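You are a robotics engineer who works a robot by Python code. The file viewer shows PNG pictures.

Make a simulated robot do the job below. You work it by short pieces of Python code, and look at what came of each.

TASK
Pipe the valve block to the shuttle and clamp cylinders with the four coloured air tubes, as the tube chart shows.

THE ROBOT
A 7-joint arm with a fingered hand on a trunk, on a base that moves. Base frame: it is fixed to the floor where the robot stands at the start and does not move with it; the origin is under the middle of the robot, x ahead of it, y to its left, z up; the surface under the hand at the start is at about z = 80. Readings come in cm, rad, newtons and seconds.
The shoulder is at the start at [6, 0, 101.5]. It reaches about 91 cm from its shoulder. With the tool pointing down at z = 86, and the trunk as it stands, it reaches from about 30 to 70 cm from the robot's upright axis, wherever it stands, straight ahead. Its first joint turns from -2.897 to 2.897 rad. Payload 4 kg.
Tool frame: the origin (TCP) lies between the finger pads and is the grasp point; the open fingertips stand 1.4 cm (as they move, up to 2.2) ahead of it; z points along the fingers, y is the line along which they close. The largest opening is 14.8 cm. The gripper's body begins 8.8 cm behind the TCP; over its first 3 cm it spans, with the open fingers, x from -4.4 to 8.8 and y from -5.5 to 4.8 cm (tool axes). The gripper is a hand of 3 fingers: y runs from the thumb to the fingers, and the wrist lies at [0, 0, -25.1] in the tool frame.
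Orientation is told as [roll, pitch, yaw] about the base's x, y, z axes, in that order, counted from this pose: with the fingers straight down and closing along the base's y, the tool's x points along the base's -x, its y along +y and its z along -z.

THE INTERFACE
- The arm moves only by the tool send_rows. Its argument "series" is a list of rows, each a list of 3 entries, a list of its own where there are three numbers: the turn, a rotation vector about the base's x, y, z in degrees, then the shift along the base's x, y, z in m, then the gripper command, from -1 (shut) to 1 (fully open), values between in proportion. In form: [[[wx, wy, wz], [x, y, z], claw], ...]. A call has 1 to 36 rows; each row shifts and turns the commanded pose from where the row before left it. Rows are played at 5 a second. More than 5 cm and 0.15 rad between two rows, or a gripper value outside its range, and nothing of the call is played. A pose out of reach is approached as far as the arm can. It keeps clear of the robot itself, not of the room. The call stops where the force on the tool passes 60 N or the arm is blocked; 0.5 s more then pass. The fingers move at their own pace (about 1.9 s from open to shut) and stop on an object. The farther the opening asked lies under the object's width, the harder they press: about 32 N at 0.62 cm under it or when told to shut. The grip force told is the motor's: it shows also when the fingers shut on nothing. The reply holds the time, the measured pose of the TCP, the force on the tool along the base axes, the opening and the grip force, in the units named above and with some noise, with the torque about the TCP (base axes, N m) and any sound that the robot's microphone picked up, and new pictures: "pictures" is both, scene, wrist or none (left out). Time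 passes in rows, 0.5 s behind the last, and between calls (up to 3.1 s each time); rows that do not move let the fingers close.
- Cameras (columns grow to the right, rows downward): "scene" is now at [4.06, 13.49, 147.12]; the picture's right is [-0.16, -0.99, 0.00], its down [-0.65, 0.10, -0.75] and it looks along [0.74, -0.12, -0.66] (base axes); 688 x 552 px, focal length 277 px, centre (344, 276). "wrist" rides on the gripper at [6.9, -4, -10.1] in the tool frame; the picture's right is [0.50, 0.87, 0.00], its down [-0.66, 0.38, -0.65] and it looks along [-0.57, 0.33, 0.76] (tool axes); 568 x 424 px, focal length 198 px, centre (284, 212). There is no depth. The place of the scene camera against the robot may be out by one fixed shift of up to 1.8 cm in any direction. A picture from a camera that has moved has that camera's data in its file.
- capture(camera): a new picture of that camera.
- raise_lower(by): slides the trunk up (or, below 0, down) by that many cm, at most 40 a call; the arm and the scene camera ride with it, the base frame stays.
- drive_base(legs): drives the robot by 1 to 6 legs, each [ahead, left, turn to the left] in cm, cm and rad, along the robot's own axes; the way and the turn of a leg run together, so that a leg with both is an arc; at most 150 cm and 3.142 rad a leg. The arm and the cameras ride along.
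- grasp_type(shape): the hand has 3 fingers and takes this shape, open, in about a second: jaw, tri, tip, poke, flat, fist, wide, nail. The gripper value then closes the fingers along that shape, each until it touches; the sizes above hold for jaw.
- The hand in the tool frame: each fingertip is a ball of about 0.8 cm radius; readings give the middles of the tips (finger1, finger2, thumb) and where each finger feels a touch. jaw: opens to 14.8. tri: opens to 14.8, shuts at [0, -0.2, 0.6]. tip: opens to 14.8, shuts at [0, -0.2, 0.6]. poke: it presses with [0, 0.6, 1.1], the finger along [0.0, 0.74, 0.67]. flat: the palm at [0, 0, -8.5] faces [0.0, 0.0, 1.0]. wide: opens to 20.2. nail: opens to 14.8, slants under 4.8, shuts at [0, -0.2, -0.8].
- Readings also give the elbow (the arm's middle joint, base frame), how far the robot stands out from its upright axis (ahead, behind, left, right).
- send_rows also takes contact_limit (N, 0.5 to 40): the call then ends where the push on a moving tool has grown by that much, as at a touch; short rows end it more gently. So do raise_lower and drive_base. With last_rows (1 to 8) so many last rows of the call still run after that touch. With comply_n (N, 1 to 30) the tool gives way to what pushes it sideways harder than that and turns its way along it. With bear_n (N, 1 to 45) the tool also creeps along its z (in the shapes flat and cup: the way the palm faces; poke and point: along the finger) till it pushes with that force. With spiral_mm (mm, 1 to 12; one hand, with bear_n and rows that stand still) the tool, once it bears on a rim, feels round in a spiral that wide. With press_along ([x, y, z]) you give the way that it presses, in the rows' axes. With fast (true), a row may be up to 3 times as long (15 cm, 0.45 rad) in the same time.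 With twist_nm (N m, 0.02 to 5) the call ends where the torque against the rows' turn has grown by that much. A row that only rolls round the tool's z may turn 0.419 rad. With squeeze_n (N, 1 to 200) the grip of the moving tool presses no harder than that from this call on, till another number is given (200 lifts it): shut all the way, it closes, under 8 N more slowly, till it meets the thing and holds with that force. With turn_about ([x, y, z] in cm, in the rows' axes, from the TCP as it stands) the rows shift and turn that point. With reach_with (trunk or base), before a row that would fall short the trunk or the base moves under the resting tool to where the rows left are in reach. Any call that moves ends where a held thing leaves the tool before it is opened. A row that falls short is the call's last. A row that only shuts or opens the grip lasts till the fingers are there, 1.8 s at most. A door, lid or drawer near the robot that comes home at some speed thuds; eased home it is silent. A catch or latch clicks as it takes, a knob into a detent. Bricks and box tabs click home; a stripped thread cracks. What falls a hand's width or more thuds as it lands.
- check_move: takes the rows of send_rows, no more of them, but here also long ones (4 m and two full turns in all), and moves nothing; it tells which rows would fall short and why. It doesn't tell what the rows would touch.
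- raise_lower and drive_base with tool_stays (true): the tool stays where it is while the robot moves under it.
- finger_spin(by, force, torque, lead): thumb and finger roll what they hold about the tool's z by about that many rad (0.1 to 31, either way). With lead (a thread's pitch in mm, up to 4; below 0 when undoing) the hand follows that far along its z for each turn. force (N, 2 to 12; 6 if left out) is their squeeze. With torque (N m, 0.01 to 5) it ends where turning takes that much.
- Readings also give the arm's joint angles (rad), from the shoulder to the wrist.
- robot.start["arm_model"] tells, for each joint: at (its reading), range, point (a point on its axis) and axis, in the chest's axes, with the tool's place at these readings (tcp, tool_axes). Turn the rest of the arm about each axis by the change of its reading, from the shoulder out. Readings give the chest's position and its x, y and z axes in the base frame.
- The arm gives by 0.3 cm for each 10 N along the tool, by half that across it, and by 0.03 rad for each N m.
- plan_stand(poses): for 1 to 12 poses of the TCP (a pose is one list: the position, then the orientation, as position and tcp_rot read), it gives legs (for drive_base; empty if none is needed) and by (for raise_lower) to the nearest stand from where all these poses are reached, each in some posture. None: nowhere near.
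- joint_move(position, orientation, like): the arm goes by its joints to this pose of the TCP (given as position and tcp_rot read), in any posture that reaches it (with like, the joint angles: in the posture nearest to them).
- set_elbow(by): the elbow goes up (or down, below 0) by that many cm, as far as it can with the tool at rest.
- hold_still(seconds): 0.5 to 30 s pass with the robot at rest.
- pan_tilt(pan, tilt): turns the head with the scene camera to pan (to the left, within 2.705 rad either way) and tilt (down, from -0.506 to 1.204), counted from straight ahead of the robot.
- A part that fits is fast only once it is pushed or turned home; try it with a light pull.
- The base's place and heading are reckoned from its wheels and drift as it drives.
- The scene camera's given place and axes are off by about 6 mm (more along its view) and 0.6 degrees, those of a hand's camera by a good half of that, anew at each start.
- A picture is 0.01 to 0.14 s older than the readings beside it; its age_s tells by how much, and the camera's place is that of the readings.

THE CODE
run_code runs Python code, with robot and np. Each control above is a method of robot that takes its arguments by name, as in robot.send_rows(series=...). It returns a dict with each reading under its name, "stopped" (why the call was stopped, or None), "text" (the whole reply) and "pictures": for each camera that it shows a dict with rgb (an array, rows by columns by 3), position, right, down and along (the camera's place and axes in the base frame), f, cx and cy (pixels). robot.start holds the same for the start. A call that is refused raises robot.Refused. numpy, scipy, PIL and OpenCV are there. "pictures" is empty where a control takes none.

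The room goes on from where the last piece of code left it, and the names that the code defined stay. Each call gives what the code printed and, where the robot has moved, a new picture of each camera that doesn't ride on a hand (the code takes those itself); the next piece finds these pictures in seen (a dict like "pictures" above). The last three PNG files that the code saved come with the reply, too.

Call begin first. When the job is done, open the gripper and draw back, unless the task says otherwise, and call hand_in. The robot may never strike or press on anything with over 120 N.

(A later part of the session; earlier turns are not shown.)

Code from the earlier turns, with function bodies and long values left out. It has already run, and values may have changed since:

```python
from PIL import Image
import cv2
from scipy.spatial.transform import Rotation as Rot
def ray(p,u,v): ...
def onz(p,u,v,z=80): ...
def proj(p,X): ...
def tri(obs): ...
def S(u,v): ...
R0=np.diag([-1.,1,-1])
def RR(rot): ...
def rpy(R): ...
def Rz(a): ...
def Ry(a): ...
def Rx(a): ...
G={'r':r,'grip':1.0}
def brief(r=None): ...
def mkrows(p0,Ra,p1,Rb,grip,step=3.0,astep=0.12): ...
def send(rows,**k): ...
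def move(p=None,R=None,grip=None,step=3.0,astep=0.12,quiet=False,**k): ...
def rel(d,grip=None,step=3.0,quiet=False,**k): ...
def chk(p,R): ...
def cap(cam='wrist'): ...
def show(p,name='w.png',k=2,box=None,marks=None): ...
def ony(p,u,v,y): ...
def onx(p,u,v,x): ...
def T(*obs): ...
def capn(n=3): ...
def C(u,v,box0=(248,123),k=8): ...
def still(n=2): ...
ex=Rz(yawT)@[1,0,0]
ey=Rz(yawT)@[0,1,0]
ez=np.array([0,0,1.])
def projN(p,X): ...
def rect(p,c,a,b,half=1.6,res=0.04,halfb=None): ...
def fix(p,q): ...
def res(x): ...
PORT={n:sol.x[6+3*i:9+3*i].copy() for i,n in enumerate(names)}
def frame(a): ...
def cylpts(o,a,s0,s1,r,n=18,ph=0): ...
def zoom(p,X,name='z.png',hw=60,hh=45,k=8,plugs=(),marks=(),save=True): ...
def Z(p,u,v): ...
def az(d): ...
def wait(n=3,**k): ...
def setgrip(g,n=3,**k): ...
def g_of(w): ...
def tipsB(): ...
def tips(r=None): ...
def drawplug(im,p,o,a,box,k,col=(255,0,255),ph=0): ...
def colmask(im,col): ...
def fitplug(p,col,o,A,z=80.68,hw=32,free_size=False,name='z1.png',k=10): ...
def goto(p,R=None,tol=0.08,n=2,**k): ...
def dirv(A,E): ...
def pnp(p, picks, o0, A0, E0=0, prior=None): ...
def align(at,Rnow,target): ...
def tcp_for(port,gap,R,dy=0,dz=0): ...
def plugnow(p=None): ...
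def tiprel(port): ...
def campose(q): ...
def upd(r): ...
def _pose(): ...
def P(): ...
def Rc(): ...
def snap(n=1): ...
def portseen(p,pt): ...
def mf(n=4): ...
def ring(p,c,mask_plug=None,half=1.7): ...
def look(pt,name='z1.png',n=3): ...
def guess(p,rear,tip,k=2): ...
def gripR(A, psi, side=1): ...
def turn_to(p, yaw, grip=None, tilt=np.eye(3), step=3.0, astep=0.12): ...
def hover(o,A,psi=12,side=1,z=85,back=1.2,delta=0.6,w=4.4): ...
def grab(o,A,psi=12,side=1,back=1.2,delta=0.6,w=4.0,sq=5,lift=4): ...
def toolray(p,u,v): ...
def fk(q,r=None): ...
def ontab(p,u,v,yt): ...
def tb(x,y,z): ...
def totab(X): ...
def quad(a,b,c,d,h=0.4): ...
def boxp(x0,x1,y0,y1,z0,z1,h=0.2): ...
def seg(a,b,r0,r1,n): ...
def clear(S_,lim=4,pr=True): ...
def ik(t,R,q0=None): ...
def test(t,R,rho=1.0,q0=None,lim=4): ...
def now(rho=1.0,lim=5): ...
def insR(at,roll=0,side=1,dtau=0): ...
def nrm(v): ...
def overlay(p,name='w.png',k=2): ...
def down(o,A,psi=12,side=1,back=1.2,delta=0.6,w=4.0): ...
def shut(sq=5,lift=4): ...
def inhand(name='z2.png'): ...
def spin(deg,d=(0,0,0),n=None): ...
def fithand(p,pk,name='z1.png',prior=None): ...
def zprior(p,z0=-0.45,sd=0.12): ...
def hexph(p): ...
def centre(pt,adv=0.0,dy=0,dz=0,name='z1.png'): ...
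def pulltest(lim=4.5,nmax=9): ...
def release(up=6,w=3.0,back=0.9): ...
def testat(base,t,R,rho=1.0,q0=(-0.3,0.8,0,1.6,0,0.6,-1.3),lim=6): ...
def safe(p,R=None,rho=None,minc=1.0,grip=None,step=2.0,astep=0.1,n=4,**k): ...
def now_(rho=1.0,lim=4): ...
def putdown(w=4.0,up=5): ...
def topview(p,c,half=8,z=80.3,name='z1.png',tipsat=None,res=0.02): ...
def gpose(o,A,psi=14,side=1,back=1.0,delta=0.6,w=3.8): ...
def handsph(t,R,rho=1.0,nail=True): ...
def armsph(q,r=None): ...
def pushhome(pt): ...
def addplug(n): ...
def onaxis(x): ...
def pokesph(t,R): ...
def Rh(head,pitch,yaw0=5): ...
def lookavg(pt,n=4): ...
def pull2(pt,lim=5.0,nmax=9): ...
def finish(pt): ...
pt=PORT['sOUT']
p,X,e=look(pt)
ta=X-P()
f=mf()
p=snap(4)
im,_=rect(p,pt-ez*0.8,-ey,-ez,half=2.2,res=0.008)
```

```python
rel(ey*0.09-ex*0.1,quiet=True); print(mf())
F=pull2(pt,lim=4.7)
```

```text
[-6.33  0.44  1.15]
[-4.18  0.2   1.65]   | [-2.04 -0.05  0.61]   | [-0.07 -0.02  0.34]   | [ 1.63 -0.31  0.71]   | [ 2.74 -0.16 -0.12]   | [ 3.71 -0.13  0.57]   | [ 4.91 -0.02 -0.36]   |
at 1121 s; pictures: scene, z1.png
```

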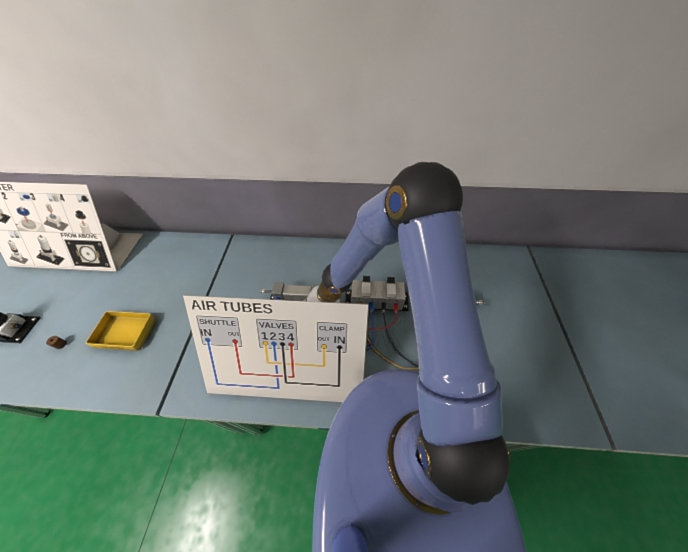

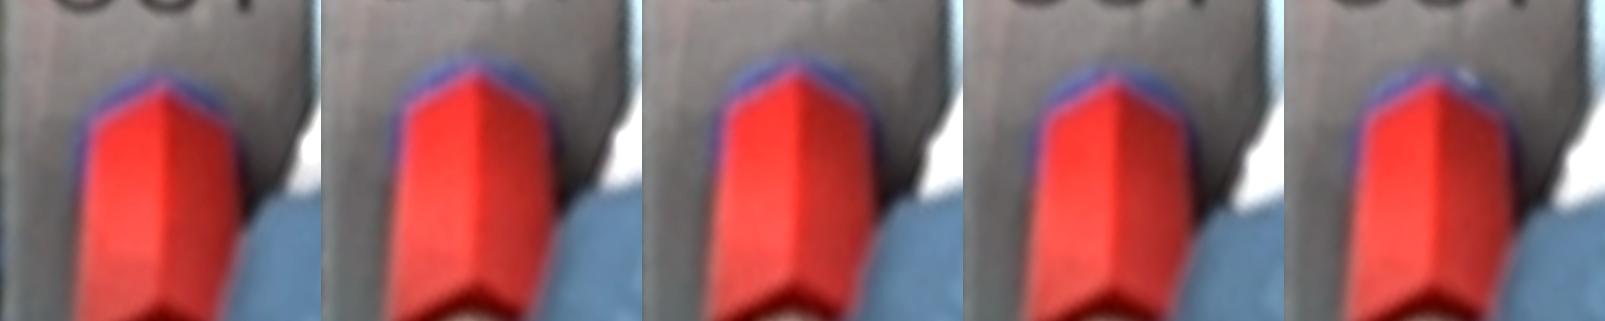

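```python
i0=finish(pt)
setgrip(g_of(1.0),3); print(mf())
rel(-ex*0.55,step=0.3,quiet=True,contact_limit=4); setgrip(g_of(2.6),4); tips(); print(mf()); addplug('sOUT'); now(2.1)
p=snap(3); im,_=rect(p,pt,-ey,-ez,half=1.6,res=0.01); Image.fromarray(np.hstack([i0,np.clip(im.astype(float)*110/np.median(im),0,255).astype(np.uint8)])).save('z1.png'); show(p,'z2.png')
Rf=lambda d,R=Rc():Rot.from_rotvec(ey*np.radians(d)).as_matrix()@R
P0=P(); legs=[(P0+ez*2.5,Rf(3)),(P0+ez*5+ex*0.8,Rf(8)),(P0+ez*7.5+ex*3.5,Rf(8)),(P0+ez*12+ex*7,Rf(6))]
for t_,R_ in legs:
    q,e=ik(t_,R_); print(totab(t_),clear({**handsph(t_,R_,2.1),**armsph(q)},3,pr=False))
```

```text
t 1123.5 pos [70.14, 27.71, 83.28] rot [0.29, 0.175, -0.994] F [-8.4, 0.2, 0.3] T [0.03, -0.09, -0.01] w 0.0 ff 15.0 stop None
    touch [[0.47, 0.89, -0.73], None, None]
    joints allow a turn about the tool's z of [4.538, -4.189]
[-8.65 -0.63 -0.23]
   tips [[1.18, 0.72, -0.8], [-0.98, 0.4, -0.92], [-0.01, -0.14, -0.8]] touch [[0.42, 0.85, -0.69], None, None]
[-4.02 -0.05 -0.05]
[-1.51 -1.07  0.43]
   tips [[1.9, 1.12, -0.74], [-1.74, 1.03, -0.83], [-0.09, -2.09, -0.78]] touch None
[-0.16 -0.19  0.11]
clear {'palm-chart': 2.1, 'cam-chart': 3.8, 'f1-shuttle': 3.7, 'f1-psOUT': 0.6, 'f2-shuttle': 0.1, 'f2-psOUT': -0.2, 'th-chart': 2.2, 'th-psOUT': 1.3, 'fore-chart': 2.2}
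[67.34 32.59 85.91] {'cam-chart': 2.8, 'f1-psOUT': 2.5, 'f2-shuttle': 0.1, 'f2-psOUT': 1.3, 'th-psOUT': 2.1}
[68.14 32.59 88.41] {'cam-chart': 2.8, 'f2-shuttle': 1.5}
[70.84 32.59 90.91] {}
[74.34 32.59 95.41] {}
at 1135 s; pictures: scene, z1.png, z2.png
```

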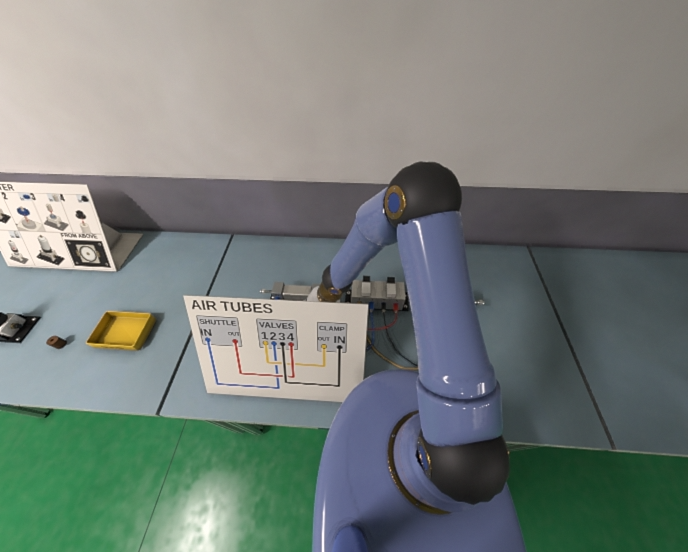

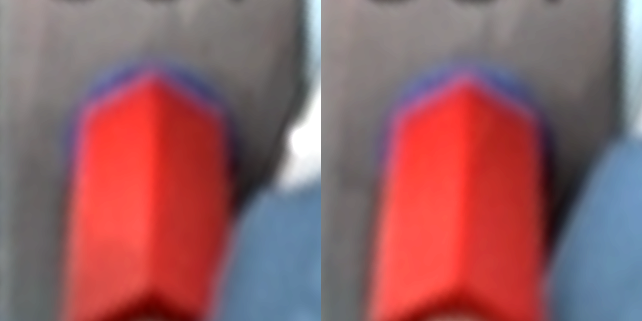

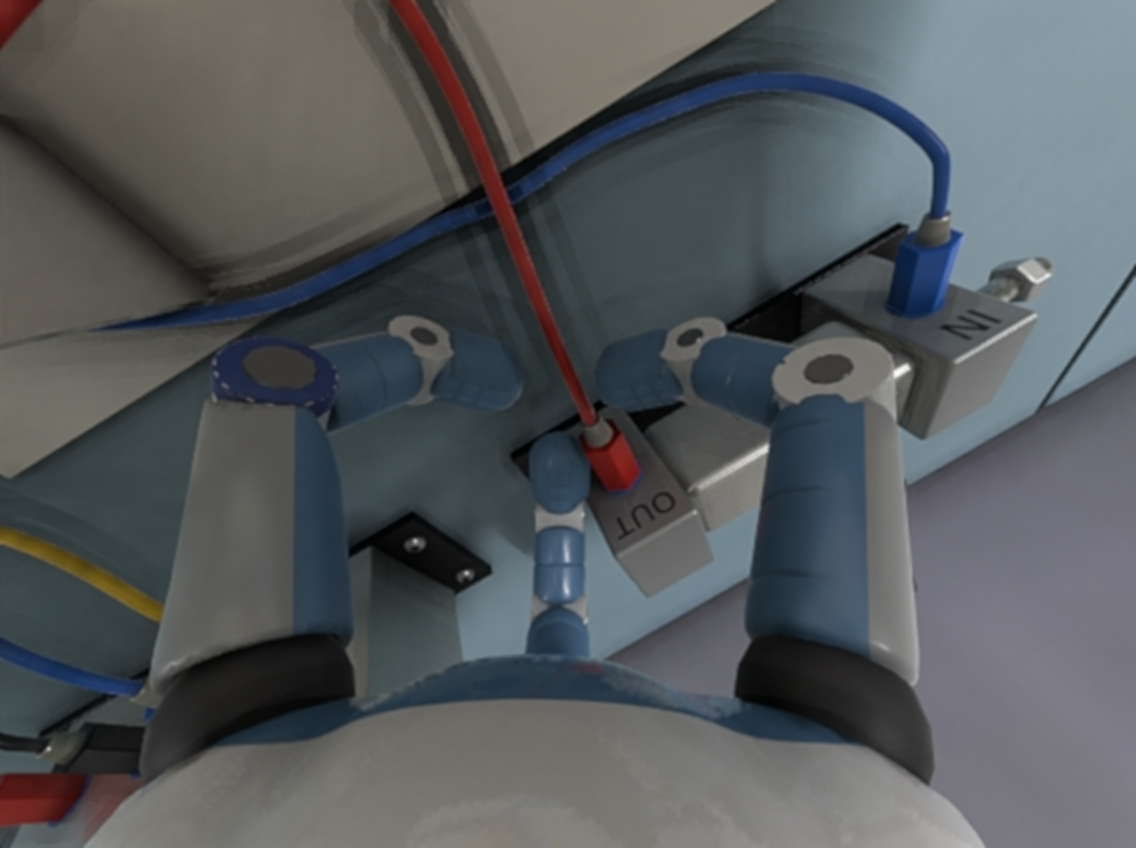

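```python
off=-ex*0.45-ey*0.4
r=rel(off,step=0.2,quiet=True,contact_limit=3); now(2.1)
for (t_,R_),k in zip(legs,(1,1,0.5,0)):
    r=safe(t_+off*k,R_,rho=2.1,step=0.6,astep=0.03,minc=-0.1,contact_limit=3)
    if r['stopped']: break
wait(2); p=snap(3); show(p,'z2.png')
```

```text
clear {'palm-chart': 1.6, 'cam-chart': 3.2, 'f1-shuttle': 4.1, 'f1-psOUT': 0.2, 'f2-shuttle': 0.8, 'f2-psOUT': 0.4, 'th-chart': 1.6, 'th-psOUT': 1.9, 'fore-chart': 1.7}
at [69.11 27.46 85.99] path {'palm-chart': 1.7, 'cam-chart': 2.5, 'f1-psOUT': 0.3, 'f2-shuttle': 0.7, 'f2-psOUT': 0.4, 'th-chart': 1.7, 'th-psOUT': 1.9, 'fore-chart': 1.7} | now {'palm-chart': 3.3, 'cam-chart': 2.5, 'f1-shuttle': 4.0, 'f1-psOUT': 2.5, 'f2-shuttle': 0.6, 'f2-psOUT': 1.5, 'th-chart': 2.6, 'th-psOUT': 2.5, 'fore-chart': 3.8} elbow [58.07, 3.07, 136.21] 
at [69.67 27.47 88.37] path {'palm-chart': 3.5, 'cam-chart': 2.4, 'f1-shuttle': 3.9, 'f1-psOUT': 2.7, 'f2-shuttle': 0.6, 'f2-psOUT': 1.7, 'th-chart': 2.7, 'th-psOUT': 2.6} | now {'cam-chart': 2.3, 'f2-shuttle': 1.6, 'f2-psOUT': 3.5} elbow [58.77, -1.22, 134.55] 
at [72.68 27.38 90.9 ] path {'cam-chart': 2.4, 'f2-shuttle': 1.8, 'f2-psOUT': 3.7} | now {'cam-chart': 3.7, 'f2-shuttle': 3.8} elbow [58.57, -2.97, 133.77] 
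at [76.35 27.31 95.33] path {'cam-chart': 3.7} | now {} elbow [58.26, -2.83, 134.91]
at 1144 s; pictures: scene, z2.png
```

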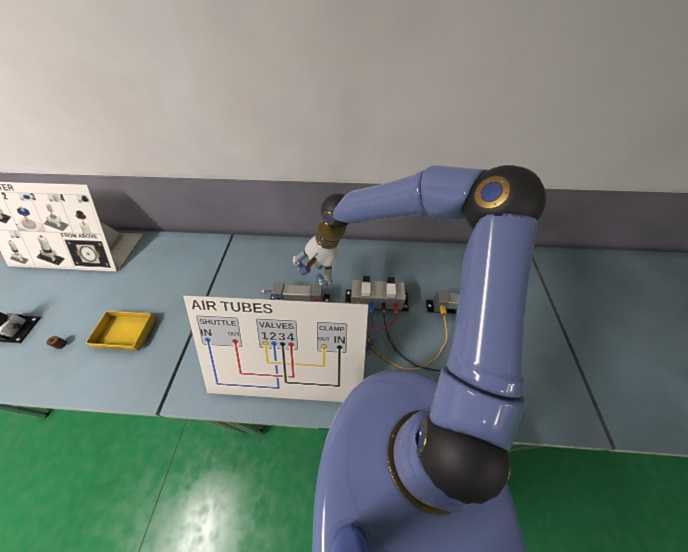

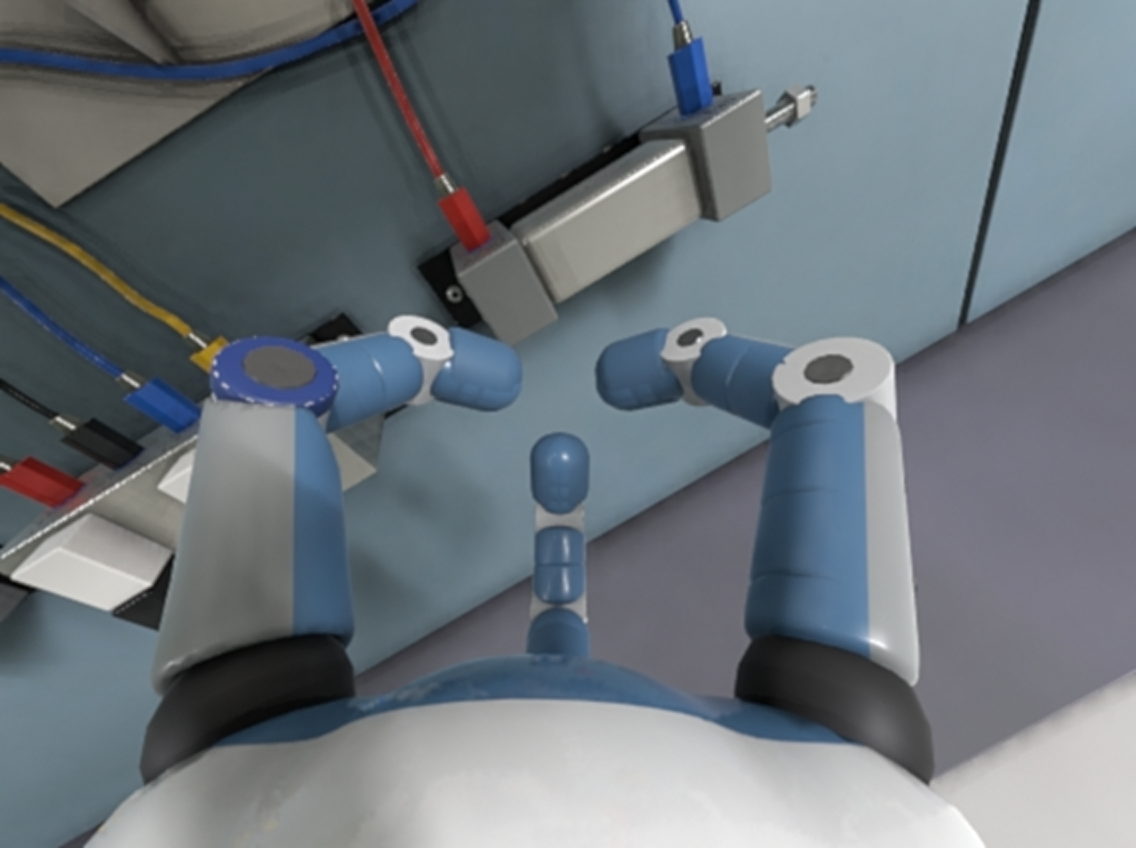

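```python
Rin=Rz(-4)@Ry(10)@Rz(-30)@R0
camT=np.array([6.9,-4,-10.1]); INS={}
def inspect_(names,yc,zc=104.5):
    t_=tb(70.3,yc,zc)-Rin@camT
    safe(t_,Rin,rho=4.3,grip=g_of(7),step=2.0,astep=0.1,minc=1.5); wait(3); p=snap(5)
    for n in names:
        c=PORT[n]-ex*1.6+ez*0.3
        im,_=rect(p,c,-ey,-ex,half=1.7,res=0.01,halfb=2.8); im=np.clip(255*(im/255.)**0.8*1.15,0,255).astype(np.uint8); cv2.putText(im,n,(5,20),0,0.7,(255,255,0),2); INS[n]=im
    return p
safe(tb(79,33,98),Rz(-50)@R0,rho=4.3,grip=g_of(7)); 
inspect_(['sIN'],45); inspect_(['sOUT'],33)
inspect_(['v1','v2'],17.4); p=inspect_(['v3','v4'],9.8); show(p,'z2.png')
inspect_(['cOUT','cIN'],-10)
Image.fromarray(np.vstack([np.hstack([INS[n] for n in ('v1','v2','v3','v4')]),np.hstack([INS[n] for n in ('sIN','sOUT','cOUT','cIN')])])).save('z1.png')
```

```text
at [81.13 27.5  97.99] path {} | now {} elbow [60.12, 4.34, 132.82] 
at [79.17 39.41 93.04] path {} | now {} elbow [61.51, 15.67, 122.73] 
at [78.44 28.06 93.26] path {} | now {} elbow [62.12, 4.45, 128.19] 
at [77.6  11.81 93.12] path {'f2-valve': 3.6} | now {'f2-valve': 3.7} elbow [58.79, -7.29, 131.79] 
at [76.82  4.5  93.27] path {'f2-valve': 3.6} | now {'f2-valve': 3.7} elbow [56.66, -11.34, 132.45] 
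at [ 75.63 -15.24  93.14] path {'f2-valve': 3.7} | now {} elbow [50.88, -19.18, 131.69]
at 1159 s; pictures: scene, z2.png, z1.png
```

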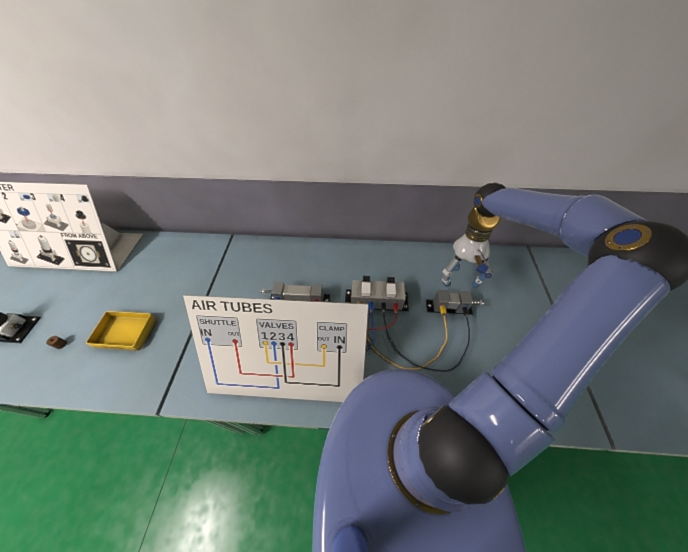

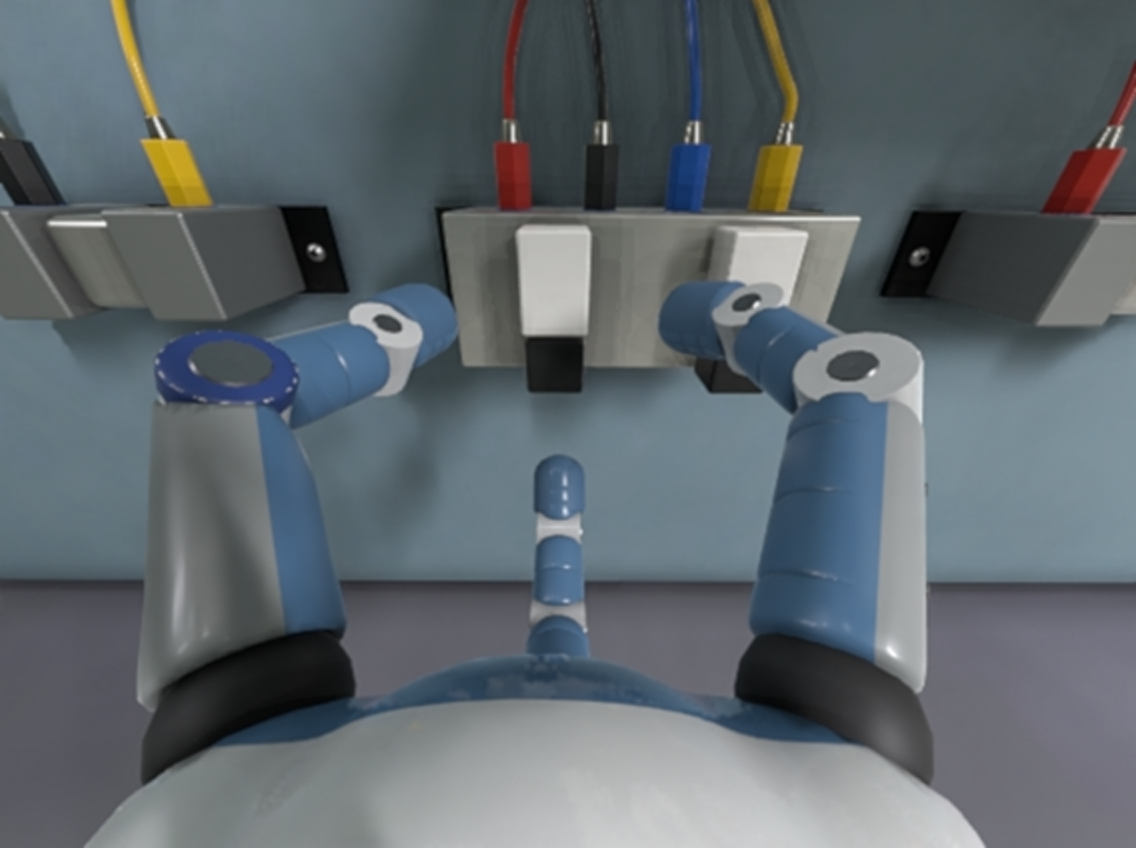

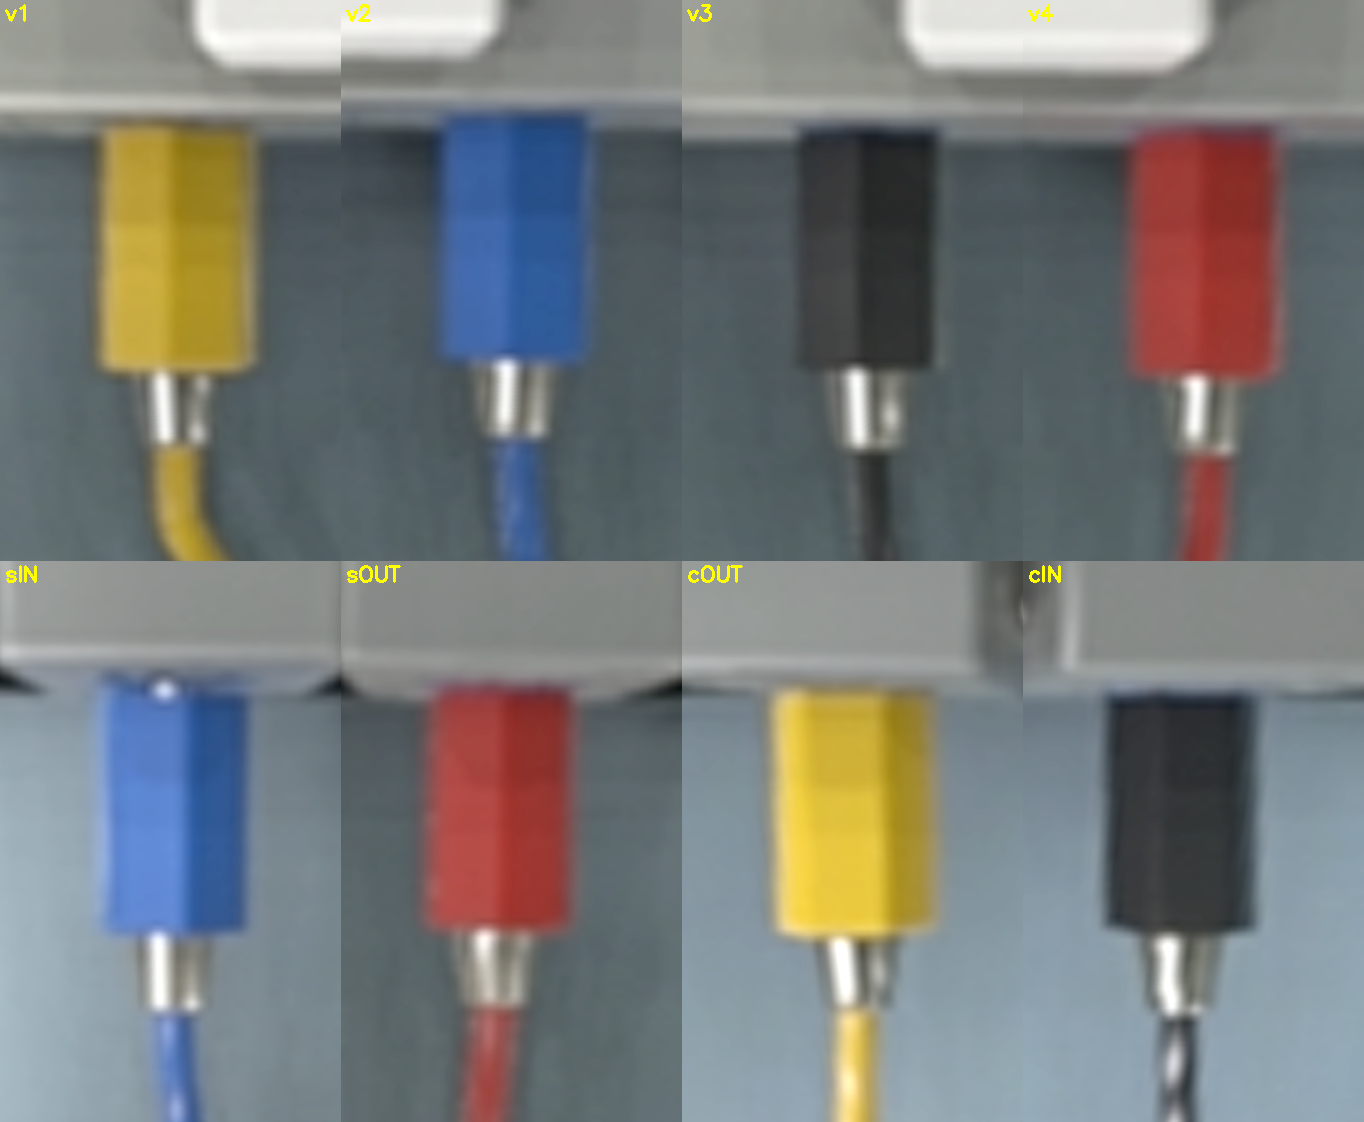

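```python
Ro=Rz(-4)@Ry(32)@Rz(-30)@R0
safe(tb(76,0,103),Rin,rho=4.3,step=2.5)
t_=tb(70,22,116)-Ro@camT; print(t_); test(t_,Ro,4.3)
safe(t_,Ro,rho=4.3,step=2.0,minc=2); wait(3); p=snap(3); show(p,'z1.png')
safe(tb(72,-8,108),Rz(-10)@R0,rho=4.3,step=2.5,minc=2); G['yaw']=-10
setgrip(1.0,4,squeeze_n=200)
safe([56,-32,112],Rz(-20)@R0,rho=8.2,step=2.5,minc=2); wait(10); brief()
s=cap('scene'); show(s,'z2.png',k=4,box=(170,250,500,420))
```

```text
at [ 75.82  -5.38 102.91] path {} | now {} elbow [50.55, -14.36, 137.22] 
[ 72.77  16.98 103.21]
ik err 0.01 [ 0.3   1.03  1.03  1.29 -0.48  1.69 -0.28] elbow [ 60.48  -2.94 131.31] clear {}
at [ 72.72  16.96 103.4 ] path {} | now {} elbow [60.45, -3.06, 131.11] 
at [ 71.33 -12.98 107.83] path {} | now {} elbow [39.95, -18.22, 140.3] 
at [ 56.18 -31.75 111.93] path {} | now {} elbow [26.38, -19.61, 140.47] 
t 1173.2 pos [56.16, -31.68, 111.75] rot [0.003, 0.002, -0.349] F [-0.1, 0.5, 0.3] T [0.01, 0.01, 0.01] w 14.77 ff 0.0 stop None
    mean force [-0.06, 0.04, 0.01]
    joints allow a turn about the tool's z of [5.061, -1.745]
at 1173 s; pictures: scene, z1.png, z2.png
```

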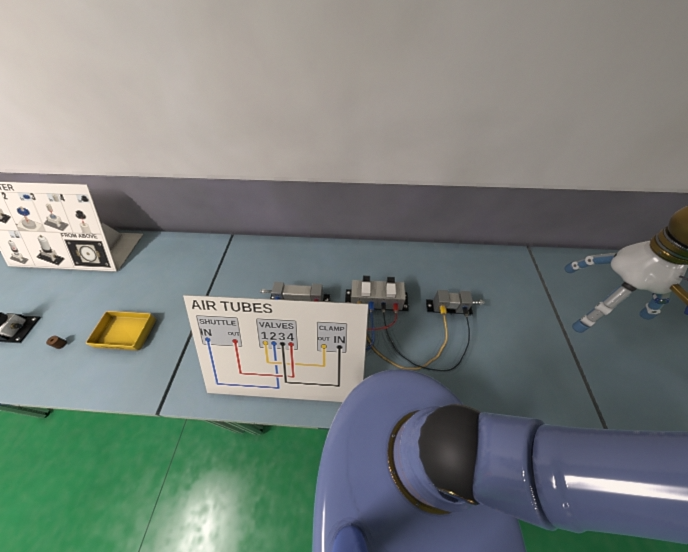

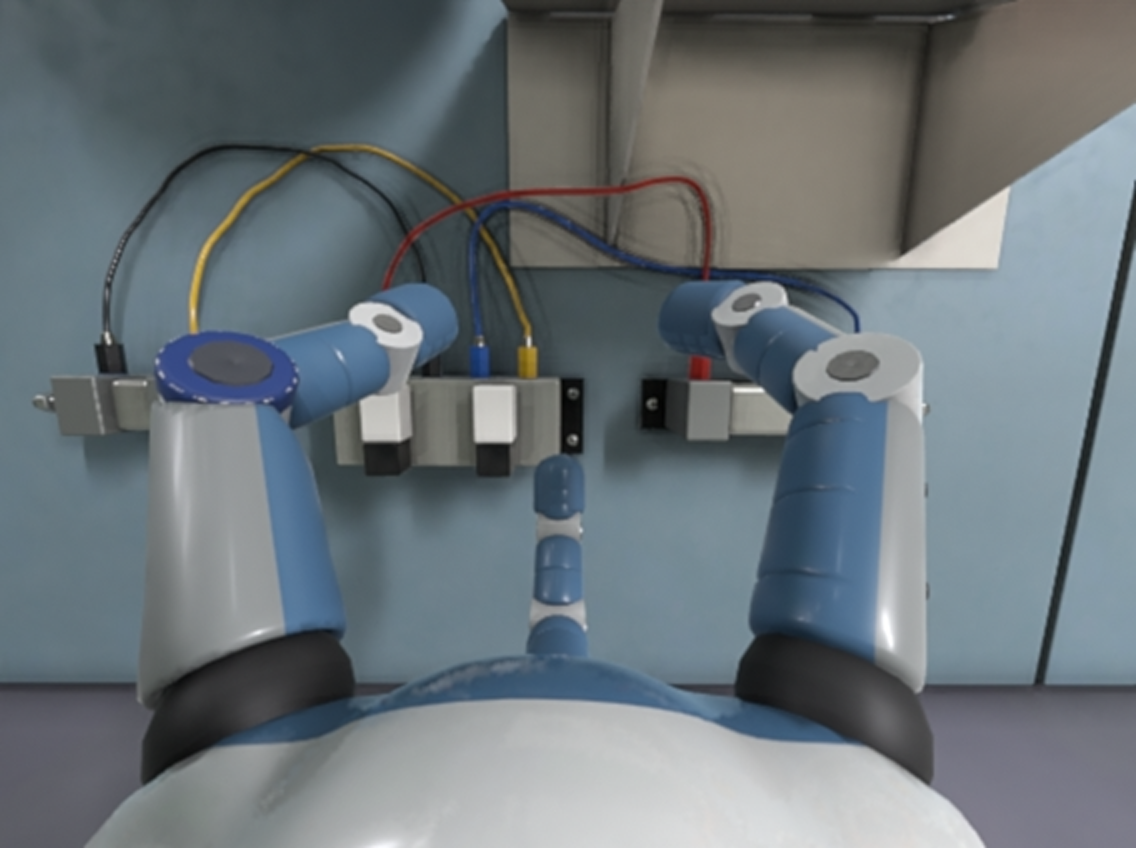

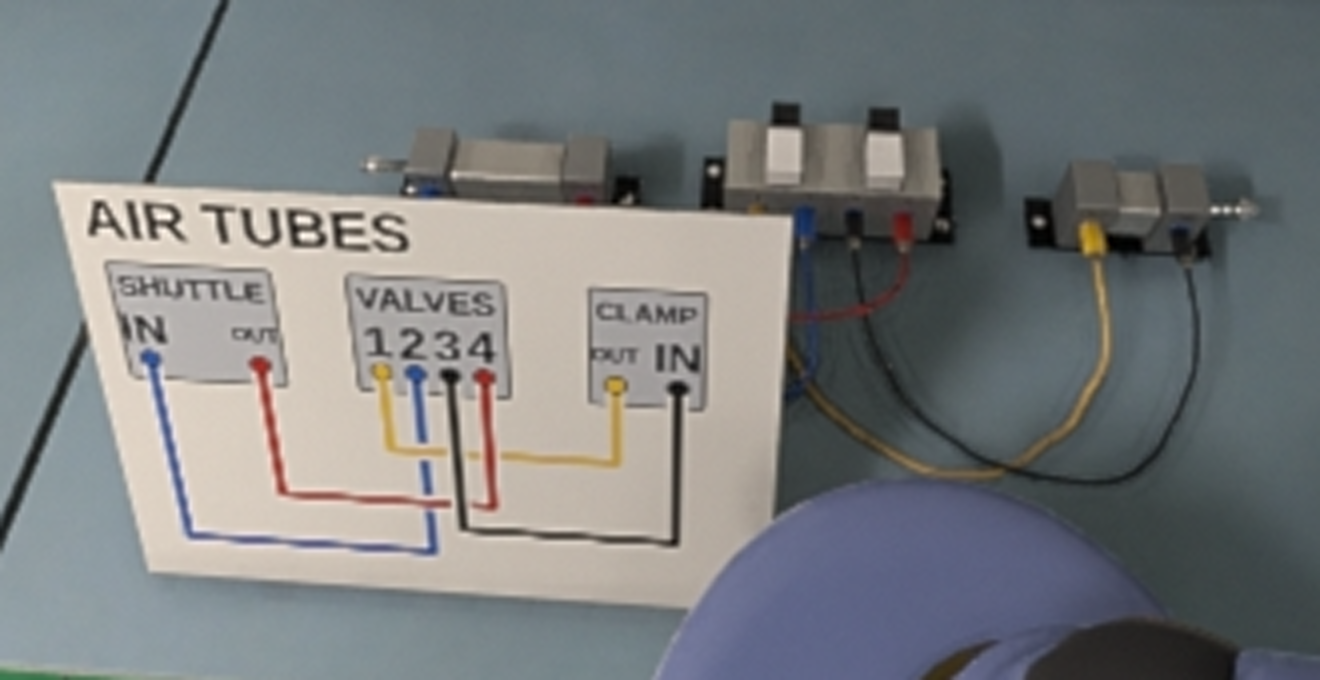

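Request:
hand_in()

```text
Handed in.
```

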